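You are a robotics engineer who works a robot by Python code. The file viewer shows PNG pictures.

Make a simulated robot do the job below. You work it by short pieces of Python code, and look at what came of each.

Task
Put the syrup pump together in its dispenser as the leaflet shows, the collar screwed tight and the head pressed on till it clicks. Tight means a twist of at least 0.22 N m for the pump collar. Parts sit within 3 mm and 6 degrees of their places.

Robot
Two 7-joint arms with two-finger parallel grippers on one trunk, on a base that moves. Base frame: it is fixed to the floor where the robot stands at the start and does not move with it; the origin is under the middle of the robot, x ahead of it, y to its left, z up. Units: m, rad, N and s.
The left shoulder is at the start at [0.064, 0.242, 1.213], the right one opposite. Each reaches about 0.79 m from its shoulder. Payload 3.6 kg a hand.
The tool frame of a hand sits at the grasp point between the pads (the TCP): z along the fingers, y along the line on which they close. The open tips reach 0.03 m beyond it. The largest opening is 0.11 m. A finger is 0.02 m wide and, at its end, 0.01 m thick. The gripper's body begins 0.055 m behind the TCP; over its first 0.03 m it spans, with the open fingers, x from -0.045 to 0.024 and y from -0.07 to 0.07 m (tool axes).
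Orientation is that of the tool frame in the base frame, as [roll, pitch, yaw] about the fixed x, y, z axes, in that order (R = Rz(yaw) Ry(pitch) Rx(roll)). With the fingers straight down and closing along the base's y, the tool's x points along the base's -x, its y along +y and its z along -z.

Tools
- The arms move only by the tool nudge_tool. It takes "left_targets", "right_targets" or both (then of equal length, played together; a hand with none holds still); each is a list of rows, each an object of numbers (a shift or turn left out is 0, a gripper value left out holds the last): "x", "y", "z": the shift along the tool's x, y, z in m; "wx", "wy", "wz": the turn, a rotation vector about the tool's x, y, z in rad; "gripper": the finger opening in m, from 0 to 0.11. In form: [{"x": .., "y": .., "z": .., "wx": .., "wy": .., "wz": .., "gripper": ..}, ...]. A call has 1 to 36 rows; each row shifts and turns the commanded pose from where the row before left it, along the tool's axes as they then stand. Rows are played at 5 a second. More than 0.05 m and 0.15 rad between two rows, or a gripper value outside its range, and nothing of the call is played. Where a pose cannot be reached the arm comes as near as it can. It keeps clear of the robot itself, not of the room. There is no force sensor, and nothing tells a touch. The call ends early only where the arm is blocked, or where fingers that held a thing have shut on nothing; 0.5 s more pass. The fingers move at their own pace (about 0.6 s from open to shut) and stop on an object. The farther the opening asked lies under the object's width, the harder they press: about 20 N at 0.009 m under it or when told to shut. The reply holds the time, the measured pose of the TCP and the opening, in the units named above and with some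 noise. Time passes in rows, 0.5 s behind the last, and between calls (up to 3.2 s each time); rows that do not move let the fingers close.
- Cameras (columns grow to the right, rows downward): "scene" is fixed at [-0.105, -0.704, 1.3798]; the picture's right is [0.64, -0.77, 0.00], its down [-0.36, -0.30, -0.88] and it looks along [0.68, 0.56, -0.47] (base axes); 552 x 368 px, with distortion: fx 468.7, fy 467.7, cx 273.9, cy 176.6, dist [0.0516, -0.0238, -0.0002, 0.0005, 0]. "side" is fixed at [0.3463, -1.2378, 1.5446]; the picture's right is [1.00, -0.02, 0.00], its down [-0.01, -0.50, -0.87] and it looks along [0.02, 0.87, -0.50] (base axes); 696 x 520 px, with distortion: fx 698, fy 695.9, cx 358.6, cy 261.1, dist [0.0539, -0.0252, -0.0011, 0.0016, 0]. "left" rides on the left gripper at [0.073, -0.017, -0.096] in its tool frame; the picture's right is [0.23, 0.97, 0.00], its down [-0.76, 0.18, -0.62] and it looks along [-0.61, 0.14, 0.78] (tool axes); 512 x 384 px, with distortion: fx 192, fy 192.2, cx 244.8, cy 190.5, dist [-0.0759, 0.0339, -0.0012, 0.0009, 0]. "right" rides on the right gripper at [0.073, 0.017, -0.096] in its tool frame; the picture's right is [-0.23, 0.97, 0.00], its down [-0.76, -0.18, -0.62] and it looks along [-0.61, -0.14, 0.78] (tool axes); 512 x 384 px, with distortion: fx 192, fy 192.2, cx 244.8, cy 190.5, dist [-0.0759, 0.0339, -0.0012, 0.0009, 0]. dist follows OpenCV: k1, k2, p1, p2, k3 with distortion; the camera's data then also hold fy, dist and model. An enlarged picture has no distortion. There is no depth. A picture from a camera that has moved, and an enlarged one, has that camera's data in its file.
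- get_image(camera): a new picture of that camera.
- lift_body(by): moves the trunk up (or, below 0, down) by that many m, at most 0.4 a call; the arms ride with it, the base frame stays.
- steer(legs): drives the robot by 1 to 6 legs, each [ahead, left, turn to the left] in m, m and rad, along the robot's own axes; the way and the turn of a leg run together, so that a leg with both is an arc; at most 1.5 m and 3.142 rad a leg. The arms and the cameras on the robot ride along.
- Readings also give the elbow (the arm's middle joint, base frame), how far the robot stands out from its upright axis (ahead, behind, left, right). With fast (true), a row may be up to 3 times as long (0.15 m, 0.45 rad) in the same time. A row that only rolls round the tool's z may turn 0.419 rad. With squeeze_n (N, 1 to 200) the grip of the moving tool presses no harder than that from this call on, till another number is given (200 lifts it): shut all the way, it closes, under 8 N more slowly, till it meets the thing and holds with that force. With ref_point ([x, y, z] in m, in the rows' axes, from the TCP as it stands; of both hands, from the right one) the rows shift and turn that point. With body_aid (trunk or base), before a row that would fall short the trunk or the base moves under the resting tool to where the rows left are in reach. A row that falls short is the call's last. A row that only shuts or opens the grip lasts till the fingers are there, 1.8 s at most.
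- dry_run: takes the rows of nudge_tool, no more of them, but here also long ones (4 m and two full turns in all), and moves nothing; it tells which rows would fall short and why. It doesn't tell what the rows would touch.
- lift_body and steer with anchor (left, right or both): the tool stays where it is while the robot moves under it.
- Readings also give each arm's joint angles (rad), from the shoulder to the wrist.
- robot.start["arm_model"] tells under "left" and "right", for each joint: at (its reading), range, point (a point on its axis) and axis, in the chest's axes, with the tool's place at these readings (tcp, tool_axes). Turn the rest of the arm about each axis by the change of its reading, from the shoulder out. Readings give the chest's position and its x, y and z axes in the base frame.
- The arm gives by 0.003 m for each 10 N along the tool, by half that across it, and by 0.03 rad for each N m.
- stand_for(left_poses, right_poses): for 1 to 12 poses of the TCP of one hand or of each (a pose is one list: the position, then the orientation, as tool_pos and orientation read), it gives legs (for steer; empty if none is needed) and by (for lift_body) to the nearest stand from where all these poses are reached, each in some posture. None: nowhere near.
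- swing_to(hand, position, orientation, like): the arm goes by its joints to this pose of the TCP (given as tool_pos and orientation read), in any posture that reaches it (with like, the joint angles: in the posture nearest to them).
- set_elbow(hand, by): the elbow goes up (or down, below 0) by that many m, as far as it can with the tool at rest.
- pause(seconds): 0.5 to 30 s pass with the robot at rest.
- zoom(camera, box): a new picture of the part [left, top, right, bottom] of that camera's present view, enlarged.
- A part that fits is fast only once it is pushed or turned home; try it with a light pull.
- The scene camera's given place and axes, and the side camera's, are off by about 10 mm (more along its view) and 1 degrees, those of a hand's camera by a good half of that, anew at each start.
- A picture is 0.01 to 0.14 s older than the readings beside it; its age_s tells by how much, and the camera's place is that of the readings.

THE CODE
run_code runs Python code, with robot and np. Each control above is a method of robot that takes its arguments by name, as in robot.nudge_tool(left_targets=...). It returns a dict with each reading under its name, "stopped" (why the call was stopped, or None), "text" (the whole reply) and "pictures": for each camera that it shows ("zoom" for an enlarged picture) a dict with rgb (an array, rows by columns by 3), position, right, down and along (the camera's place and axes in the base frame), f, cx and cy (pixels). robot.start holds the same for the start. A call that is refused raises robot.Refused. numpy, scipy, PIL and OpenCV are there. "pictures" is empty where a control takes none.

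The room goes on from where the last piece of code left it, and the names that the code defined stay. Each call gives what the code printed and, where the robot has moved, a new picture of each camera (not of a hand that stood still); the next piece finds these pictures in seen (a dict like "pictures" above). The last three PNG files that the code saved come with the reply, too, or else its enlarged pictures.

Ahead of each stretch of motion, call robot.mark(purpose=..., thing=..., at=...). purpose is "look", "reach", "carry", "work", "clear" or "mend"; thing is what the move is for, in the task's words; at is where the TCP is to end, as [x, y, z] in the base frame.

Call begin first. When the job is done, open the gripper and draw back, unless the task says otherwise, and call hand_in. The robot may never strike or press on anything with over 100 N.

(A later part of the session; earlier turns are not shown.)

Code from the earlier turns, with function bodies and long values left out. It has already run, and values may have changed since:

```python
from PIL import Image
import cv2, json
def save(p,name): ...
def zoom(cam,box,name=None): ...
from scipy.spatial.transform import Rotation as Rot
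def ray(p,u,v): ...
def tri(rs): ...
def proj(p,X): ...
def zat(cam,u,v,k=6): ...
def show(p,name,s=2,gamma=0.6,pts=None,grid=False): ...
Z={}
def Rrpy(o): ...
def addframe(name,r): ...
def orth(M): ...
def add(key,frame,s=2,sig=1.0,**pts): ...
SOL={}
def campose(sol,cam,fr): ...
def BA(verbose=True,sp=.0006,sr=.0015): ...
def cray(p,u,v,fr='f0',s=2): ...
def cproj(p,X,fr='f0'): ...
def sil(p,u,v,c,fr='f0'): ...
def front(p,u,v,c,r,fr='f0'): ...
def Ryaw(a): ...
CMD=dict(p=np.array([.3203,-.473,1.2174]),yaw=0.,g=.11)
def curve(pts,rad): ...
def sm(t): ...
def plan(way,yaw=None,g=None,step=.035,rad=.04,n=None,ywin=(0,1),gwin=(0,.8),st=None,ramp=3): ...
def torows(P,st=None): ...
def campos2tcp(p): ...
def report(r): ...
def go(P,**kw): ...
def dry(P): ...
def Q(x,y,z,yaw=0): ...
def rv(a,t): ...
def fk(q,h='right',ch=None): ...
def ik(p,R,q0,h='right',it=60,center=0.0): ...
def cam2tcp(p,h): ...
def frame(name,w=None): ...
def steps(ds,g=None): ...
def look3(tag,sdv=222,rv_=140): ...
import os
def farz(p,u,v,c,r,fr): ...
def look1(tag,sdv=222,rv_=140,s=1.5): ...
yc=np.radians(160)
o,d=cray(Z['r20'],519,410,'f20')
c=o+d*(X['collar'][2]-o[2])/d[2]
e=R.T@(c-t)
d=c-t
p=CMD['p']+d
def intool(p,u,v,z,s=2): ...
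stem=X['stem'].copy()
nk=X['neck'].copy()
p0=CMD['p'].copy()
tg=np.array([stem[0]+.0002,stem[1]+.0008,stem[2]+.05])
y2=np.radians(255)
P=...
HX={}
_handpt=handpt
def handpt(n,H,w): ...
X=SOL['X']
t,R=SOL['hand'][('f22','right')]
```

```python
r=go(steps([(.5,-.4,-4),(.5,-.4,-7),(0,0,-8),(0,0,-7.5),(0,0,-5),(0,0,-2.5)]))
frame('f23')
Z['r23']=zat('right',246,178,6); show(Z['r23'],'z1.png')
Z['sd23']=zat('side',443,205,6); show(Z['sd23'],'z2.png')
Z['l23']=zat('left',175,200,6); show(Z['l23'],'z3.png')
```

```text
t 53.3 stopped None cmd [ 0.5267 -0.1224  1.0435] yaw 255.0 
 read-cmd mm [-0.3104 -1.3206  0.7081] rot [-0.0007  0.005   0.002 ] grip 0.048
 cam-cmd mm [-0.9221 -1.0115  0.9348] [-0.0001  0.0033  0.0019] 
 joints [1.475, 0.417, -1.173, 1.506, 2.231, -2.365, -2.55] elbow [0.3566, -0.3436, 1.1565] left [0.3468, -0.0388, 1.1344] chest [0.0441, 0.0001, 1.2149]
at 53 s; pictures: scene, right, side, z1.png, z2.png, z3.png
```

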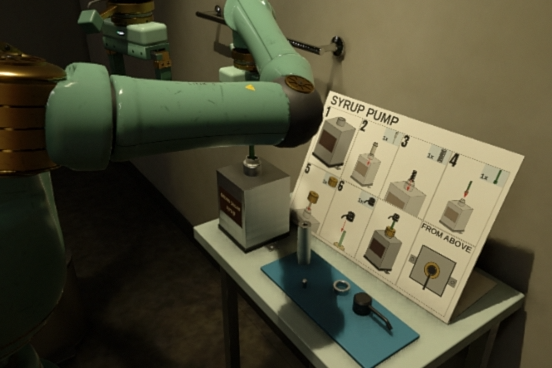

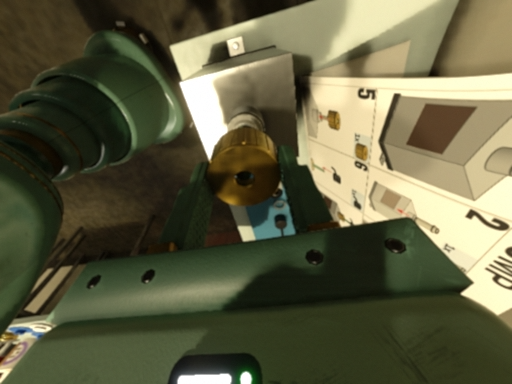

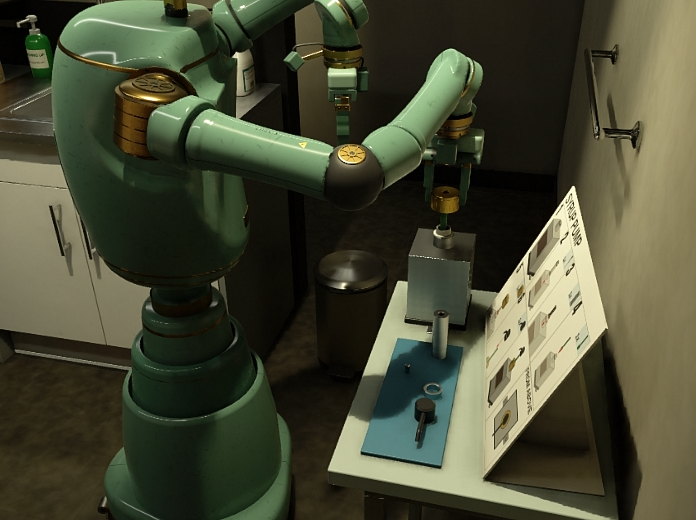

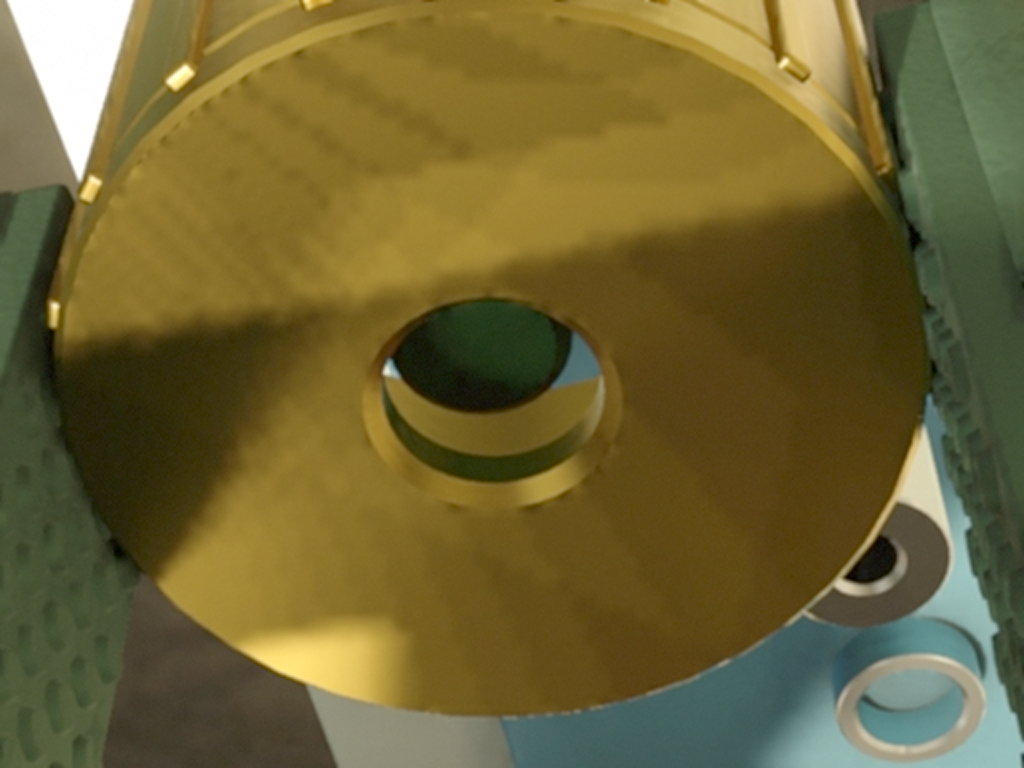

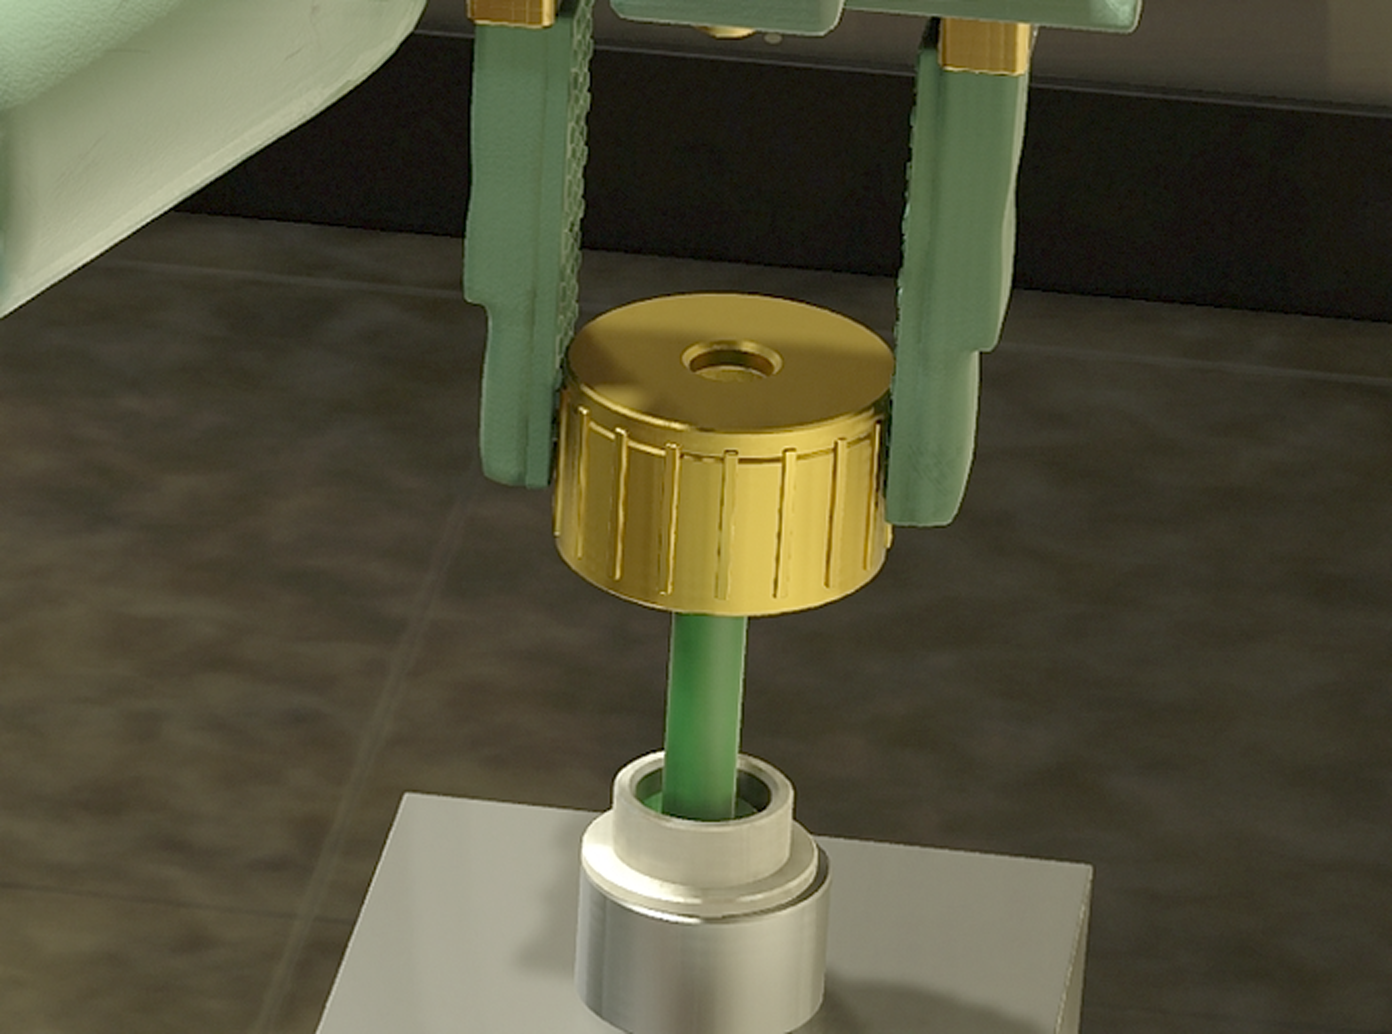

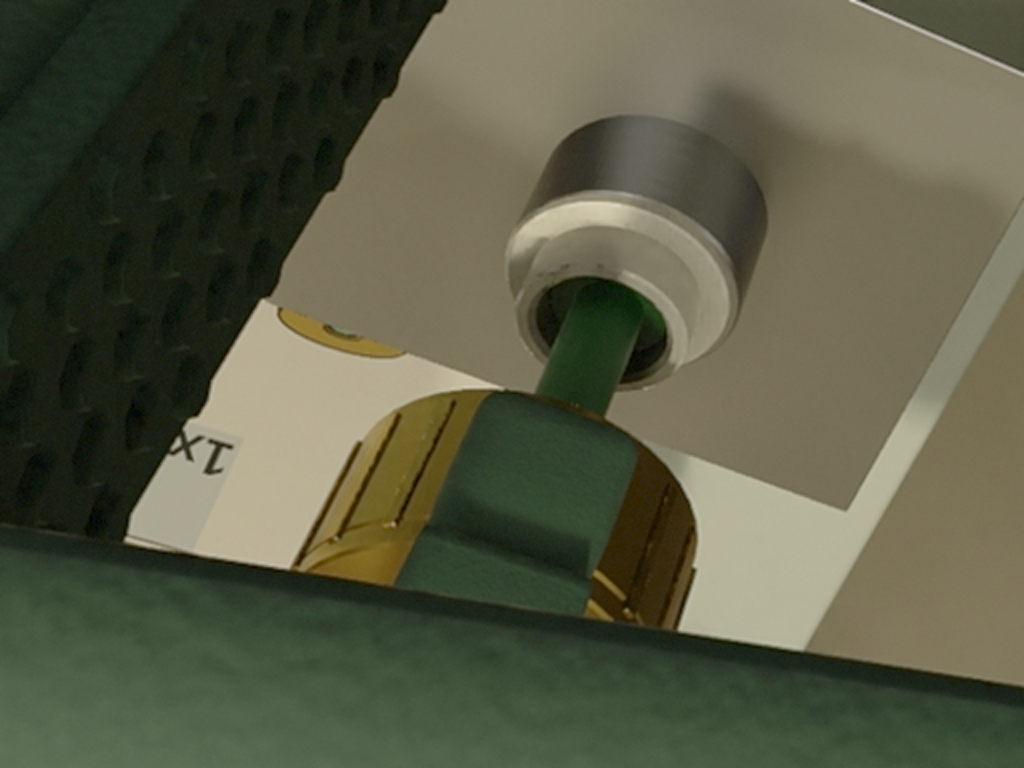

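```python
add('r23','f23',stem=(480,348,2),R_hcol=(493,399));add('sd23','f23',R_hcol=(731,361))
BA(False,sp=.0009,sr=.001);X=SOL['X']
t,R=SOL['hand'][('f23','right')];d=t+R@HX['hcol']-X['stem'];print('tcp-cmd',t-CMD['p'],'hole-stem',d)
print('left',sil(Z['l23'],304,560,X['stem']),sil(Z['l23'],692,572,X['stem']),sil(Z['l23'],540,385,X['stem']),sil(Z['l23'],608,408,X['stem']))
assert np.abs(d[:2]).max()<.0016
r=go(steps([(-700*d[0],-700*d[1],-1),(0,0,-2),(0,0,-2.5),(0,0,-2.5),(0,0,-2.5)]))
frame('f24')
Z['r24']=zat('right',246,178,6); show(Z['r24'],'z1.png',s=1.5)
Z['sd24']=zat('side',443,205,6); show(Z['sd24'],'z2.png')
```

```text
rms 0.48063330378787356
  out sc_mat M2 [-3.8009 -2.9721]
tcp-cmd [-0.0003 -0.0004  0.002 ] hole-stem [0.001  0.0002 0.0063]
left (23.46, 1.0269) (-25.21, 1.0078) (4.68, 0.9803) (-5.82, 0.9801)
t 54.6 stopped None cmd [ 0.526  -0.1225  1.033 ] yaw 255.0 
 read-cmd mm [-0.4152 -0.8511  0.9081] rot [0.0002 0.0047 0.    ] grip 0.048
 cam-cmd mm [ 0.3398 -0.4114 -0.0741] [-0.0001  0.0031  0.001 ] 
 joints [1.447, 0.417, -1.166, 1.511, 2.196, -2.351, -2.564] elbow [0.3542, -0.3444, 1.1536] left [0.3468, -0.0388, 1.1344] chest [0.0441, 0.0001, 1.2149]
at 55 s; pictures: scene, right, side, z1.png, z2.png
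```

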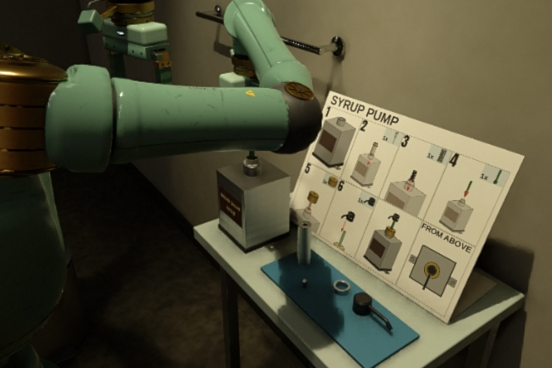

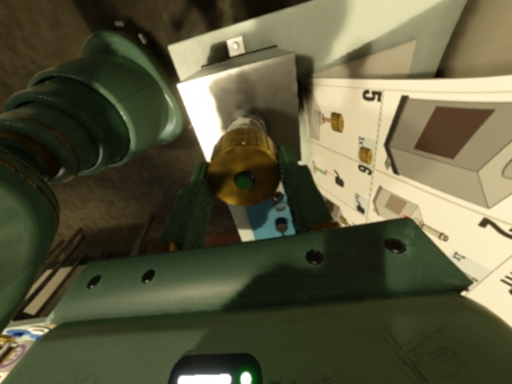

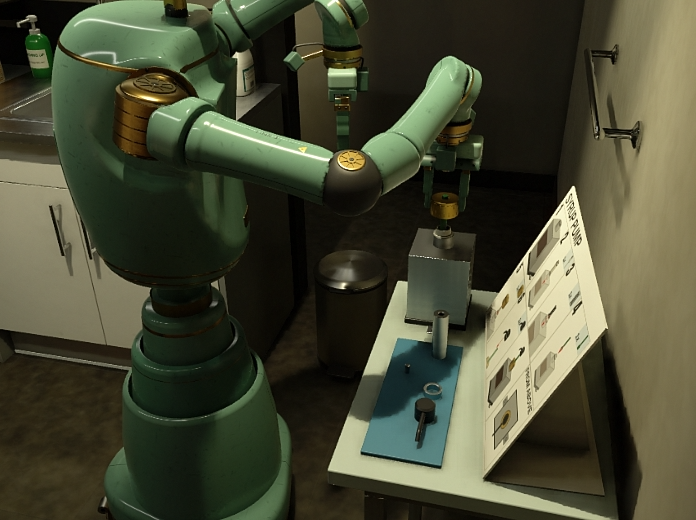

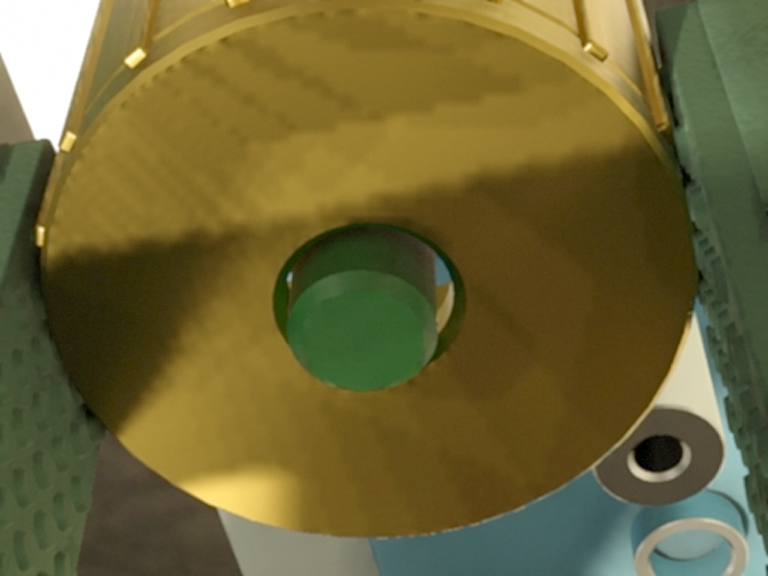

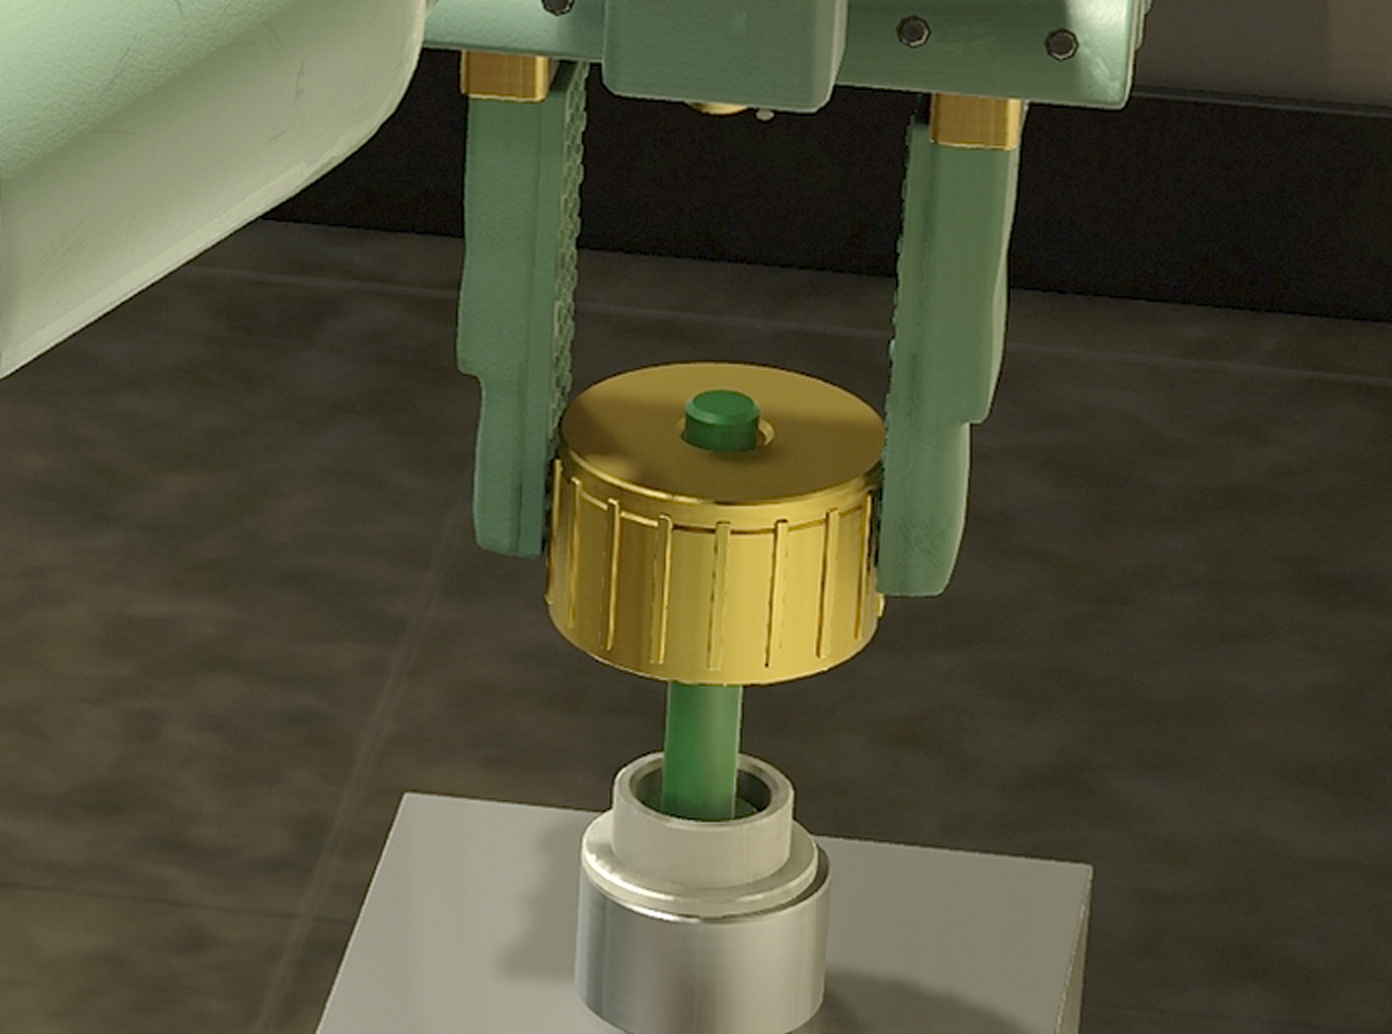

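```python
r=go(steps([(.2,.1,-5),(.4,.1,-8),(.4,.2,-9),(.4,.2,-8.5),(.2,.1,-6),(.1,0,-3.5)]))
def lookc(tag,sv=True):
    frame('f'+tag)
    Z['r'+tag]=zat('right',246,160,2.6);Z['sd'+tag]=zat('side',443,222,6);Z['l'+tag]=zat('left',180,196,6)
    if sv: show(Z['r'+tag],'z1.png');show(Z['sd'+tag],'z2.png');show(Z['l'+tag],'z3.png')
lookc('25')
```

```text
t 56.1 stopped None cmd [ 0.5277 -0.1218  0.993 ] yaw 255.0 
 read-cmd mm [ 0.3848 -1.2511 -0.2919] rot [-0.0007  0.005   0.002 ] grip 0.048
 cam-cmd mm [-0.6179 -2.0974  0.3506] [-0.0019  0.0061  0.0015] 
 joints [1.344, 0.403, -1.138, 1.496, 2.061, -2.3, -2.632] elbow [0.3472, -0.3406, 1.1232] left [0.3468, -0.0387, 1.1344] chest [0.0441, 0.0002, 1.2149]
at 56 s; pictures: scene, right, side, z1.png, z2.png, z3.png
```

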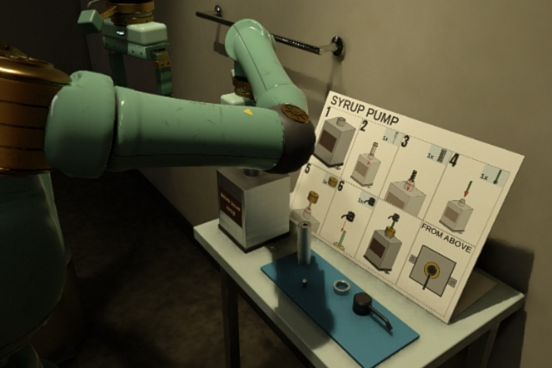

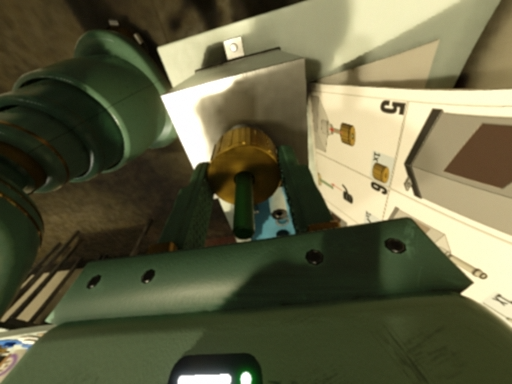

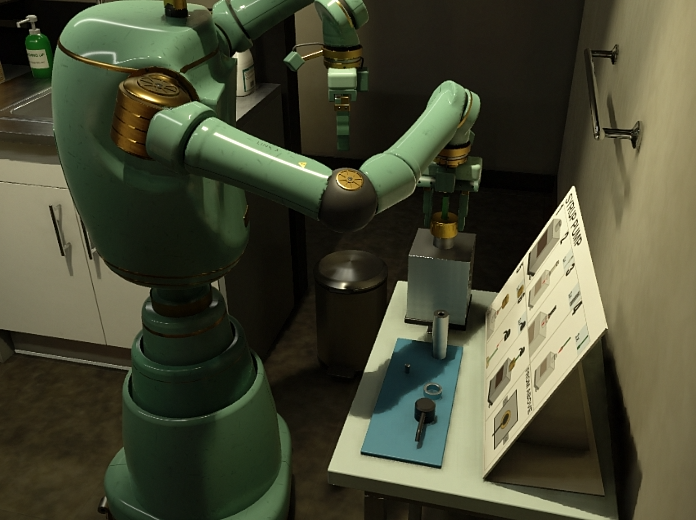

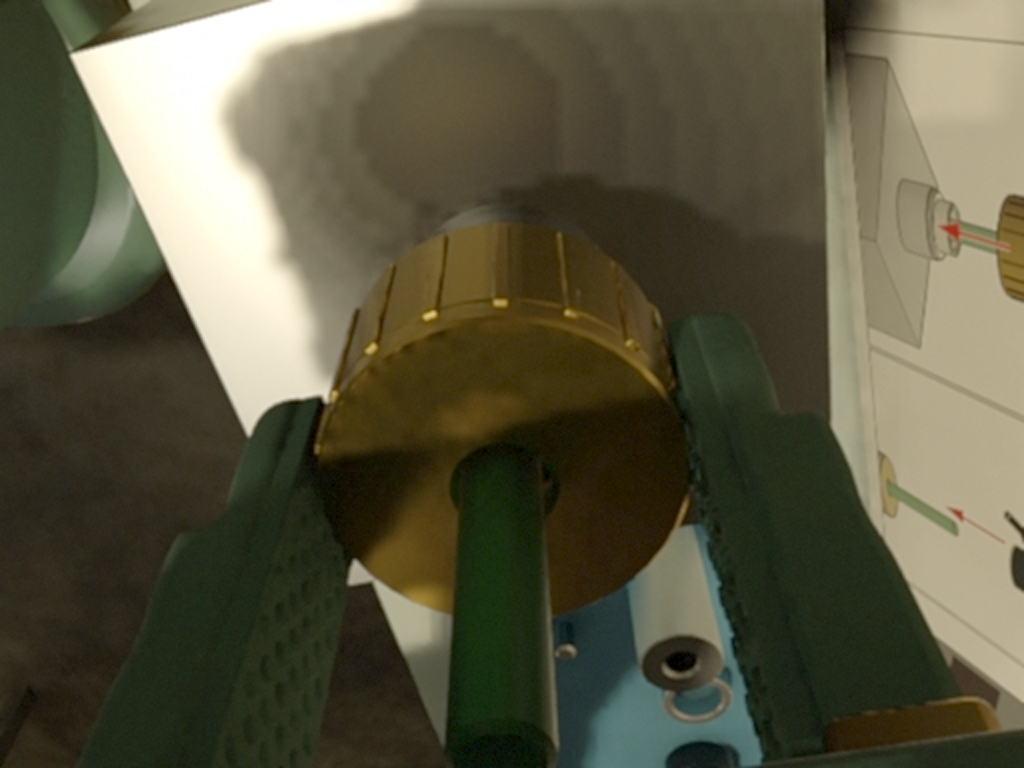

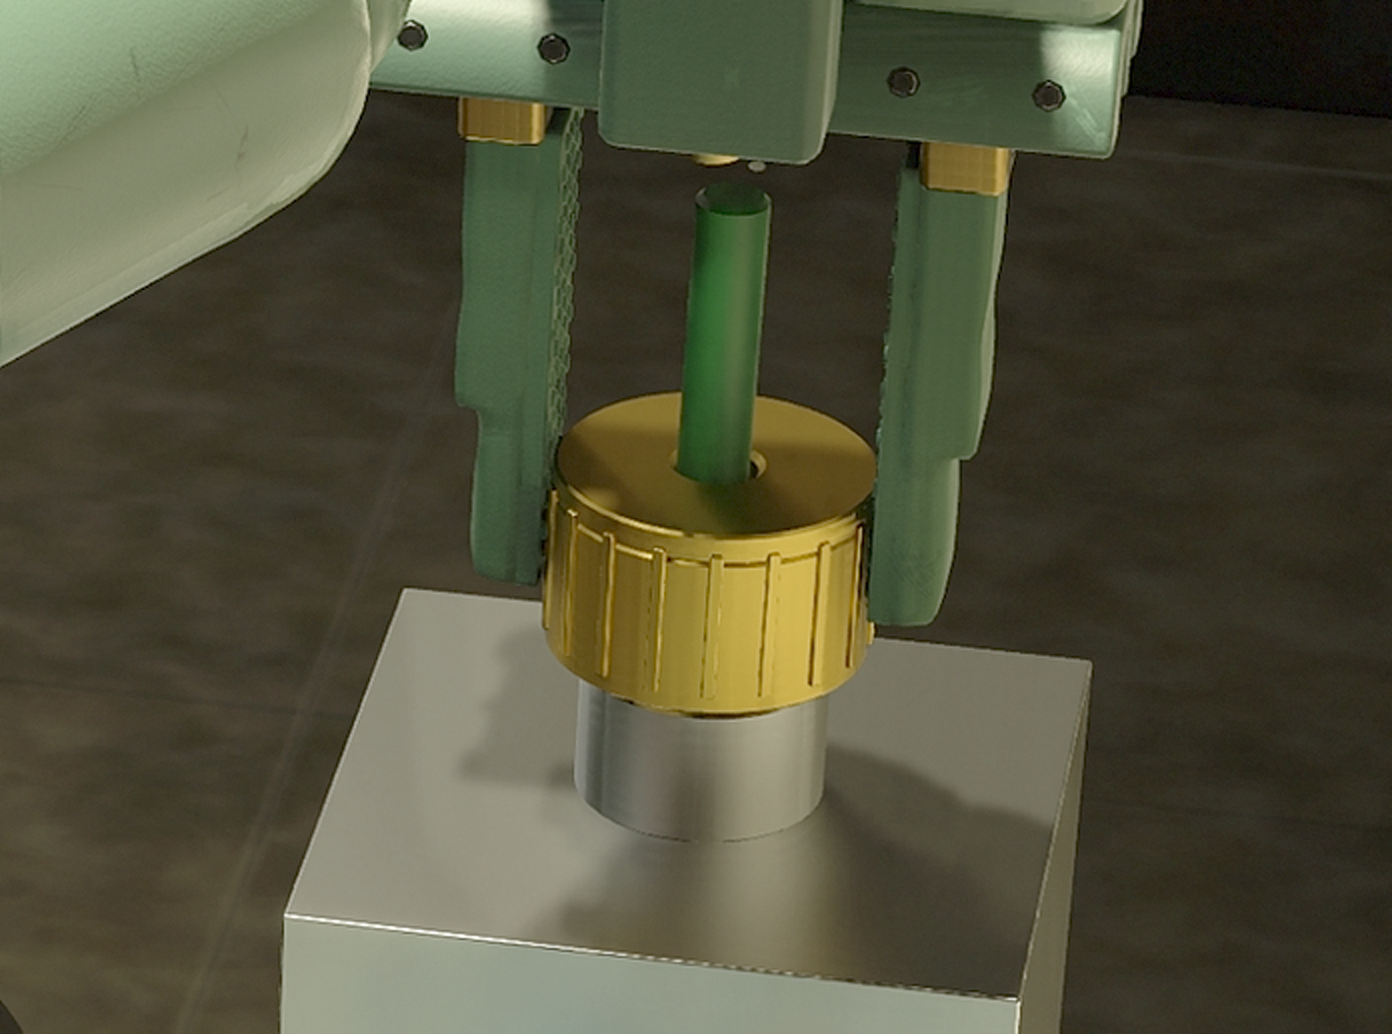

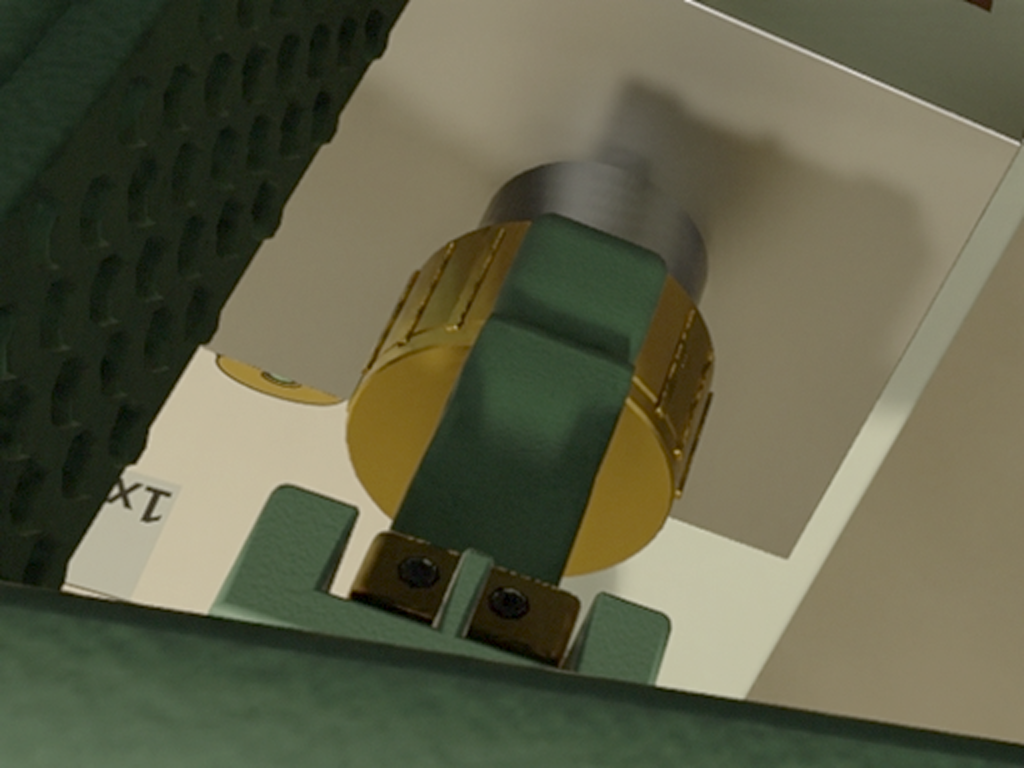

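```python
nk=X['neck'].copy()
p=Z['sd25'];print('side',sil(p,556,463,nk),sil(p,878,467,nk),'bottom',front(p,706,713,nk,.0245),'neck',sil(p,575,765,nk),sil(p,826,770,nk))
p=Z['l25'];print('left',sil(p,351,400,nk),sil(p,670,515,nk),'neck',sil(p,485,215,nk),sil(p,705,285,nk))
add('r25','f25',A=(70,52),R_hcol=(505,486,2));add('sd25','f25',R_hcol=(718,465,1.5));add('l25','f25',R_c2=(419,571,2),R_c1=(509,602,2))
BA(False,sp=.0009,sr=.001);X=SOL['X']
t,R=SOL['hand'][('f25','right')];print('tcp-cmd',t-CMD['p'],'hole-neck',t+R@HX['hcol']-X['neck'],'bottom-neck',t+R@(HX['hcol']+[0,0,.0305])-X['neck'],Rot.from_matrix(R@Ryaw(CMD['yaw']).T).as_rotvec())
```

```text
side (-24.33, 0.982) (23.78, 0.9843) bottom 0.9536 neck (-18.99, 0.9303) (19.3, 0.9321)
left (24.68, 0.983) (-24.59, 0.9838) neck (19.04, 0.9321) (-18.53, 0.9287)
rms 0.48741524145203674
  out sc_mat M2 [-3.7981 -2.9952]
tcp-cmd [-0.0004 -0.0008  0.0008] hole-neck [-0.0003 -0.0003  0.0329] bottom-neck [-0.0005 -0.0003  0.0024] [-0.0018  0.0059  0.0015]
at 56 s; pictures: none, as the robot has not moved
```

```python
def collar_bottom(p):
    im=np.asarray(p['rgb']).astype(float)[:,346:360].mean(1)
    sat=(im[:,0]-im[:,2])/(im[:,0]+im[:,2]+8)
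    v=np.arange(340,418);g=sat[v-2]+sat[v-1]-sat[v+1]-sat[v+2];k=np.argmax(g);w=np.clip(g[max(k-2,0):k+3],0,None);vv=(v[max(k-2,0):k+3]*w).sum()/w.sum()
    return round(vv,2),front(p,706,(vv+.5)*2-.5,nk,.0245)
v0,z0=collar_bottom(Z['sd25']);c0=CMD['p'][2];print(v0,z0)
r=go(steps([(.4,.2,-1.5),(0,0,-2),(0,0,-2),(0,0,-2)]))
lookc('26');v,z=collar_bottom(Z['sd26']);print(v,z,'sank',z0-z,'cmd',c0-CMD['p'][2]);os.remove('z3.png');os.remove('z1.png')
```

```text
358.72 0.9524
t 57.2 stopped None cmd [ 0.5281 -0.1216  0.9855] yaw 255.0 
 read-cmd mm [-1.7152  0.4489  2.0081] rot [-0.0013  0.003   0.    ] grip 0.0481
 cam-cmd mm [-1.6521 -1.2214  2.099 ] [-0.0015  0.0027  0.0005] 
 joints [1.312, 0.394, -1.108, 1.492, 2.037, -2.318, -2.634] elbow [0.3445, -0.3386, 1.1134] left [0.3454, -0.0396, 1.1358] chest [0.0455, -0.0001, 1.2157]
375.73 0.9466 sank 0.005800000000000027 cmd 0.007499999999999951
at 57 s; pictures: scene, right, side, z2.png
```

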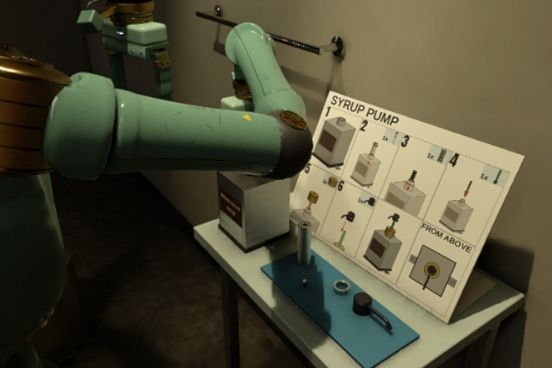

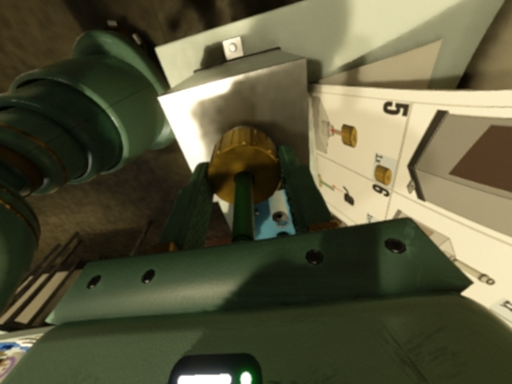

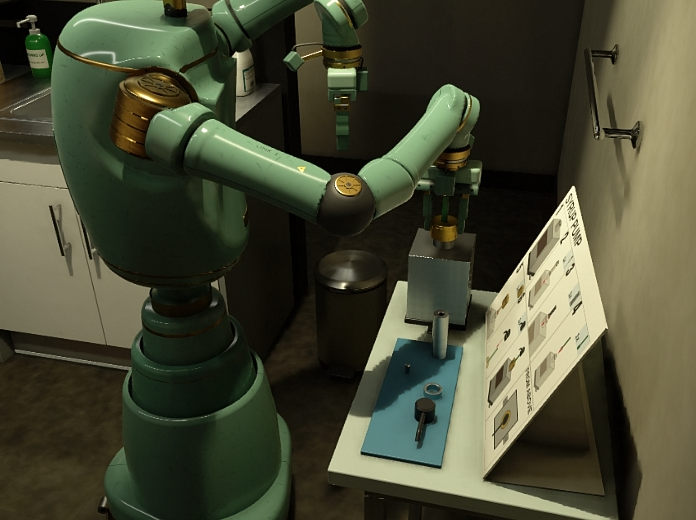

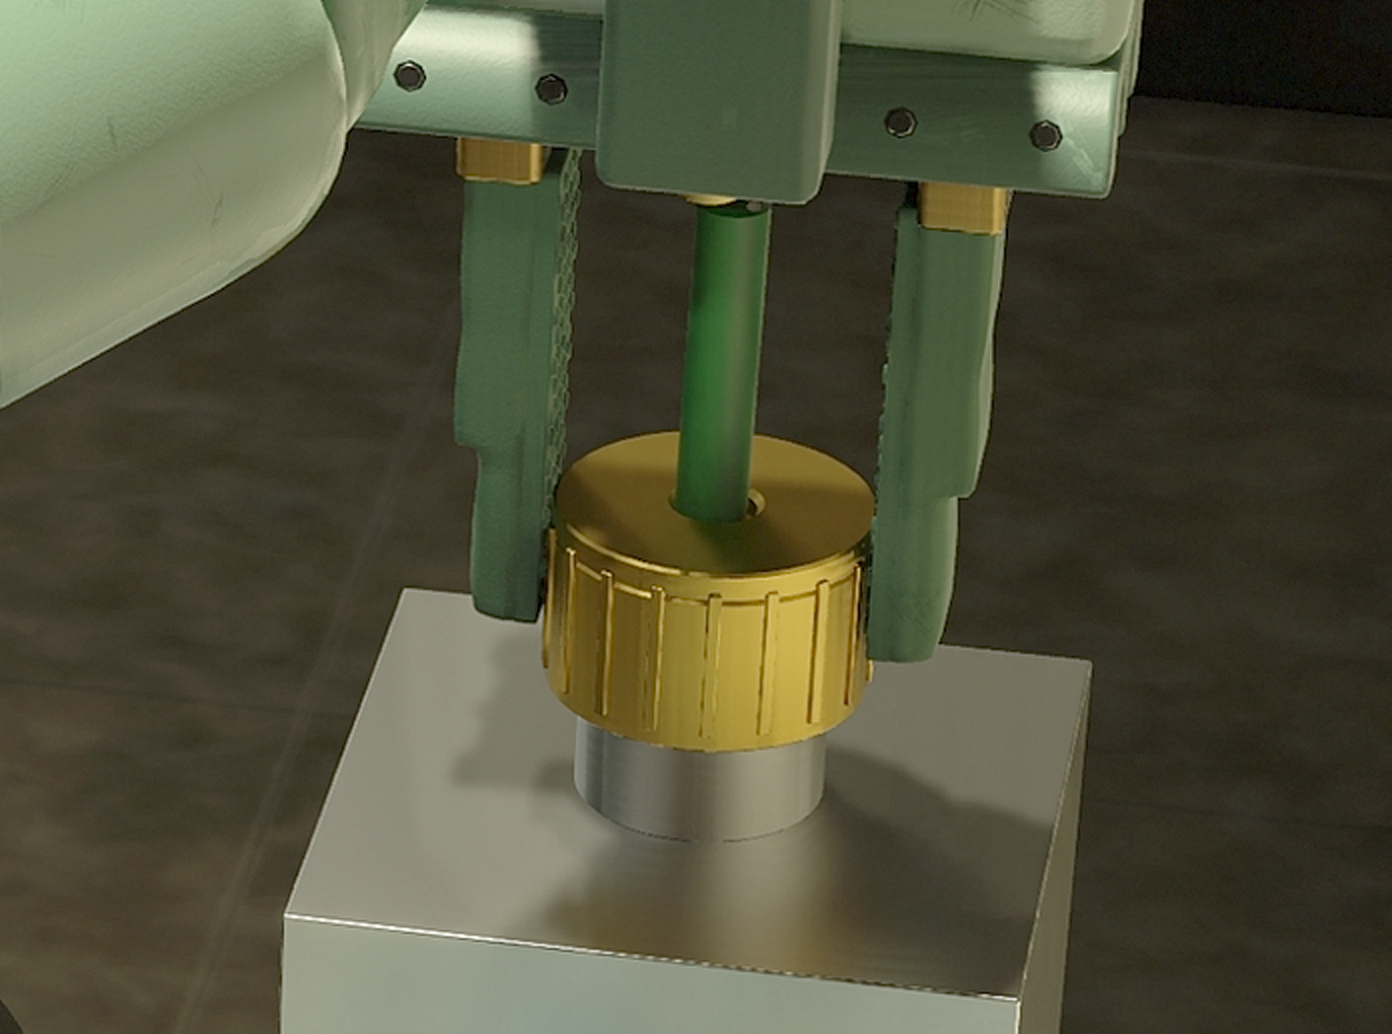

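```python
def twist(deg,dz,rate=.14):
    a=np.radians(deg);N=max(2,int(np.ceil(abs(a)/rate+.6)));v=np.ones(N);v[0]=v[-1]=.7;u=np.cumsum(v)/v.sum()
    return [dict(p=CMD['p']+[0,0,dz*x/1000],yaw=CMD['yaw']-a*x,g=CMD['g']) for x in u]
def ribs(p):
    # unwrap the collar's side as the hand camera sees it (tool frame)
    t,R=SOL['cam']['right'];a=np.radians(np.arange(-35,62,.1));rows=[]
    for z in np.linspace(.008,.044,180):
        q=(np.c_[.0246*np.cos(a),.0246*np.sin(a),np.full(len(a),z)]-t)@R;rows.append(q[:,:2]/q[:,2:]*p['f']+[p['cx'],p['cy']])
    m=np.array(rows,np.float32);return cv2.remap(show(p,None,s=1),m[...,0],m[...,1],cv2.INTER_CUBIC)
def lookt(tag):
    lookc(tag,False);Z['rr'+tag]=zat('right',246,160,4)
    print('collar bottom',collar_bottom(Z['sd'+tag]))
    im=np.hstack([show(Z['rr'+tag],None,s=1)[:,60:440],show(Z['sd'+tag],None,s=1)[70:454,205:505]])
    Image.fromarray(cv2.resize(im,None,fx=2,fy=2,interpolation=cv2.INTER_CUBIC)).save('t%s.png'%tag)
lookt('26')
robot.mark(purpose='work',thing='pump collar',at=[float(nk[0]),float(nk[1]),.979])
r=go(twist(75,-1.5));lookt('27')
```

```text
collar bottom (np.float64(375.77), 0.9466)
t 59.6 stopped None cmd [ 0.5281 -0.1216  0.984 ] yaw 180.0 
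 read-cmd mm [-0.7152 -0.7511  2.7081] rot [ 0.0026 -0.002   0.007 ] grip 0.048
 cam-cmd mm [-1.364  -0.8225  2.639 ] [0.0004 0.0003 0.0069] 
 joints [1.45, 0.443, -1.323, 1.497, 2.047, -2.086, -1.426] elbow [0.3514, -0.3517, 1.1486] left [0.3455, -0.0395, 1.1357] chest [0.0457, -0.0, 1.2156]
collar bottom (np.float64(378.02), 0.9458)
at 60 s; pictures: scene, right, side, t26.png, t27.png
```

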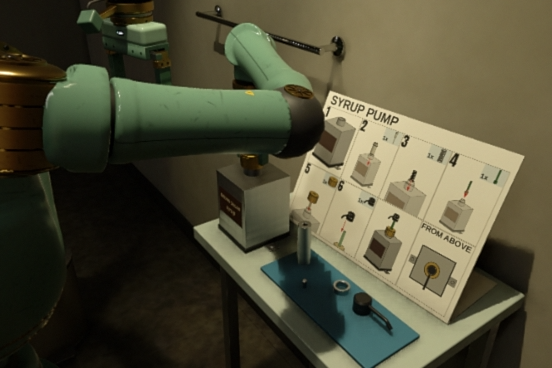

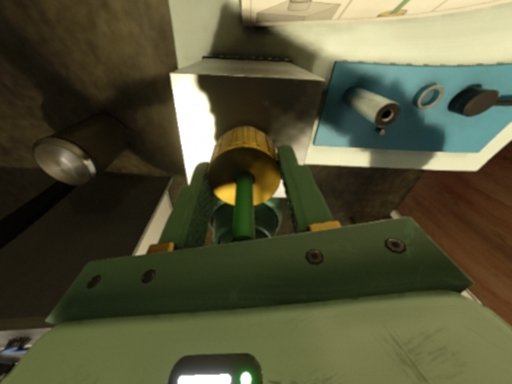

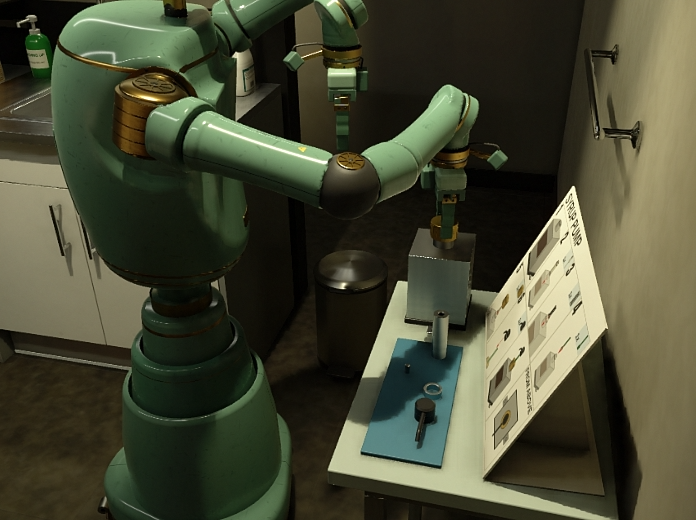

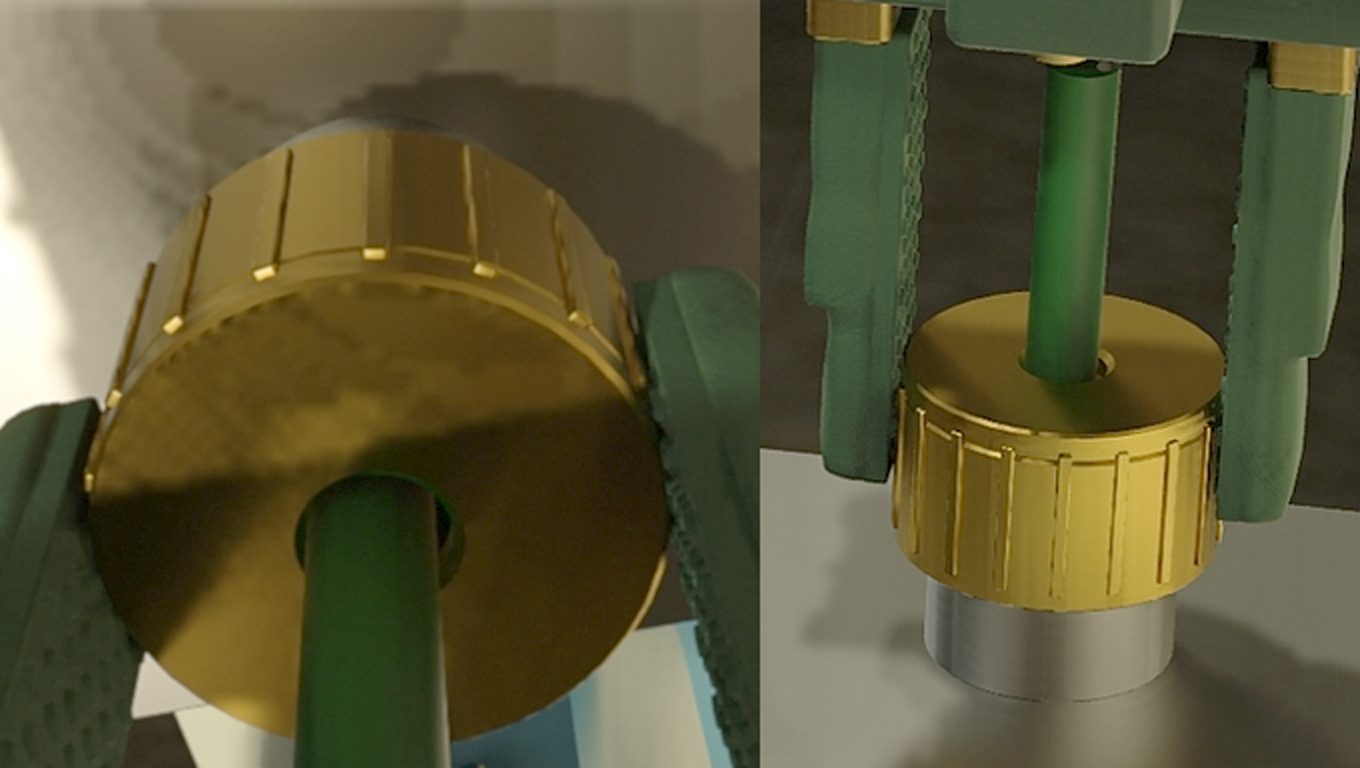

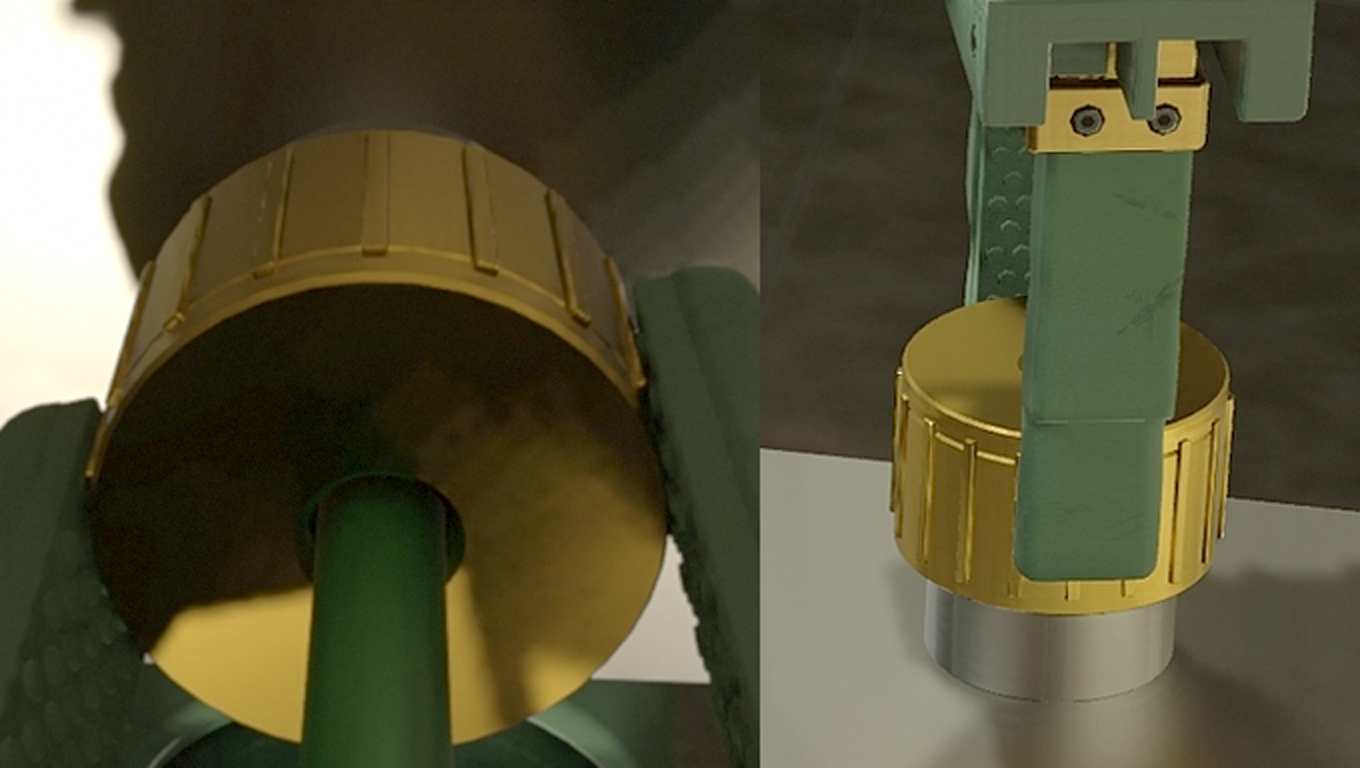

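```python
r=go(twist(117,-1.3));lookt('28')
```

```text
t 63.0 stopped None cmd [ 0.5281 -0.1216  0.9827] yaw 63.0 
 read-cmd mm [-0.3152  0.3489  2.8081] rot [ 0.0002 -0.0041  0.006 ] grip 0.048
 cam-cmd mm [ 0.1004 -0.1373  3.245 ] [ 0.0005 -0.0043  0.0049] 
 joints [1.662, 0.461, -1.641, 1.499, 2.101, -1.789, 0.492] elbow [0.3572, -0.3552, 1.2] left [0.3457, -0.0393, 1.1357] chest [0.0459, 0.0002, 1.2156]
collar bottom (np.float64(380.61), 0.9449)
at 63 s; pictures: scene, right, side, t28.png
```

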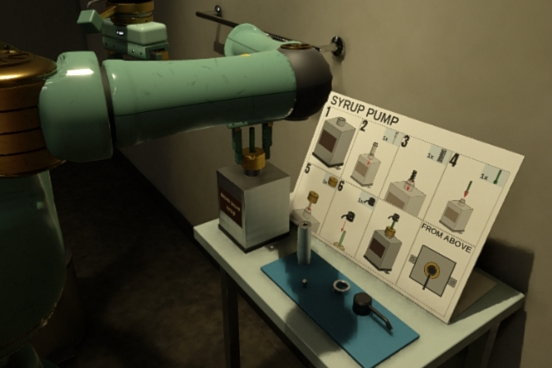

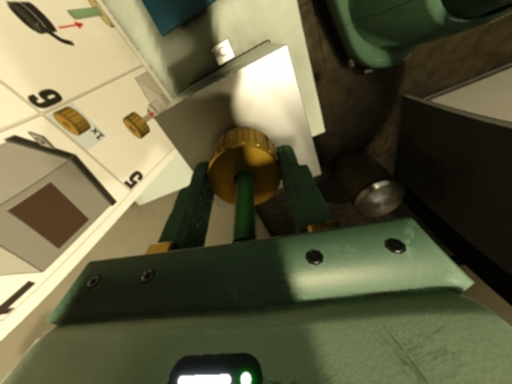

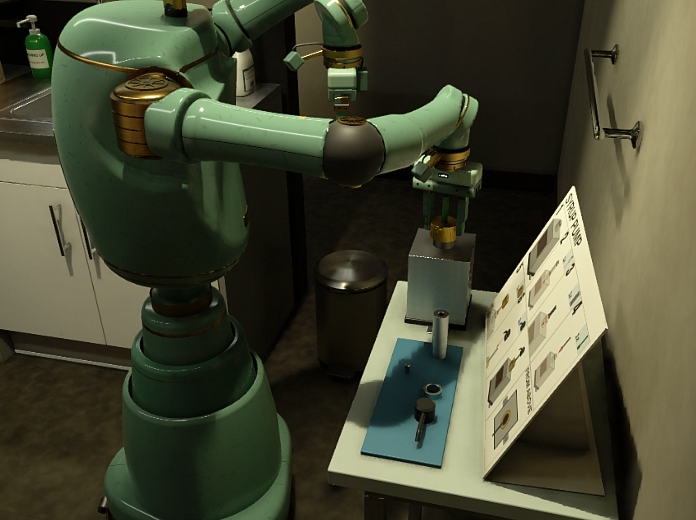

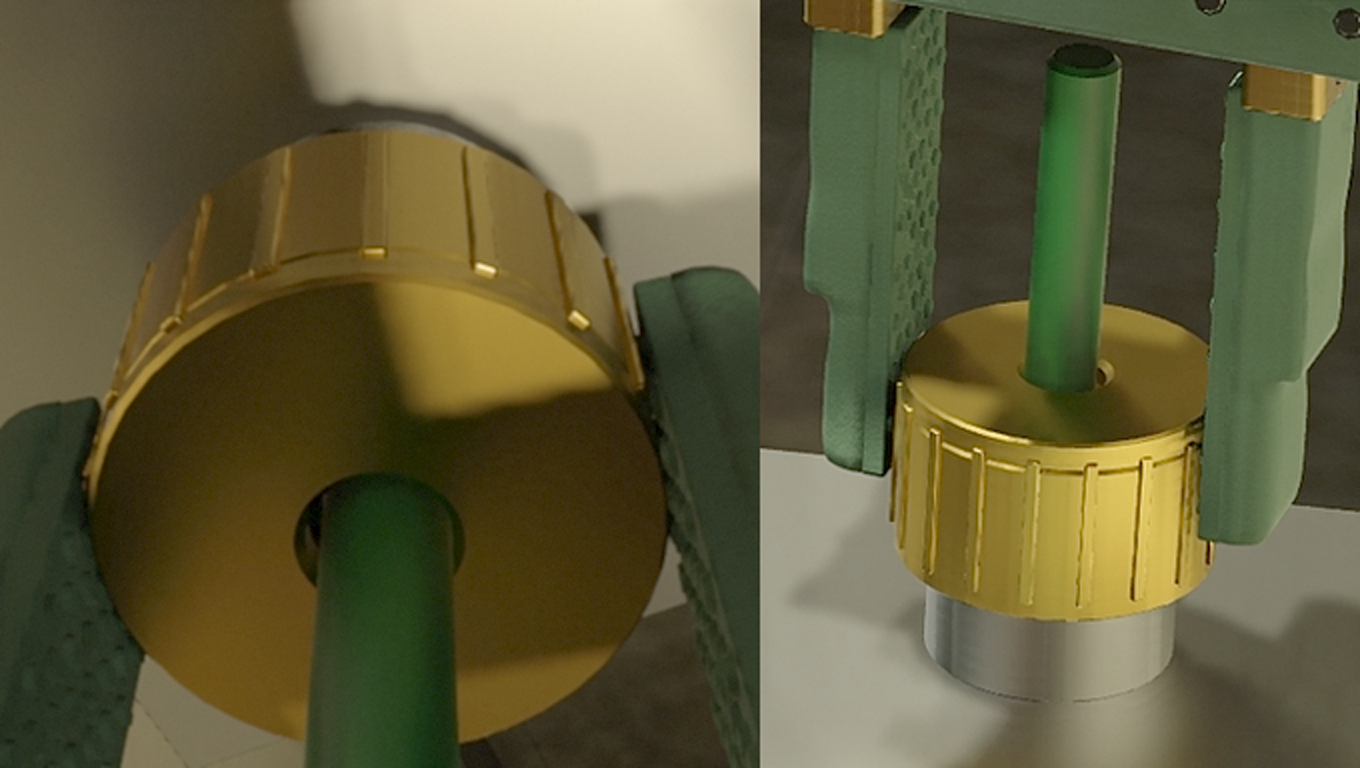

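```python
P=twist(138,-.9);print(dry(P))
r=go(P);lookt('29')
```

```text
every row is in reach
t 67.2 stopped None cmd [ 0.5281 -0.1216  0.9818] yaw -75.0 
 read-cmd mm [-0.1152 -0.2511  2.6081] rot [-0.0006 -0.0018 -0.0006] grip 0.048
 cam-cmd mm [ 0.2777 -1.5903  2.5158] [-0.0014 -0.0016  0.0022] 
 joints [1.918, 0.394, -2.035, 1.494, 2.234, -1.445, 2.731] elbow [0.3596, -0.3366, 1.2685] left [0.3455, -0.0398, 1.1357] chest [0.0457, -0.0002, 1.2156]
collar bottom (np.float64(384.01), 0.9438)
at 67 s; pictures: scene, right, side, t29.png
```

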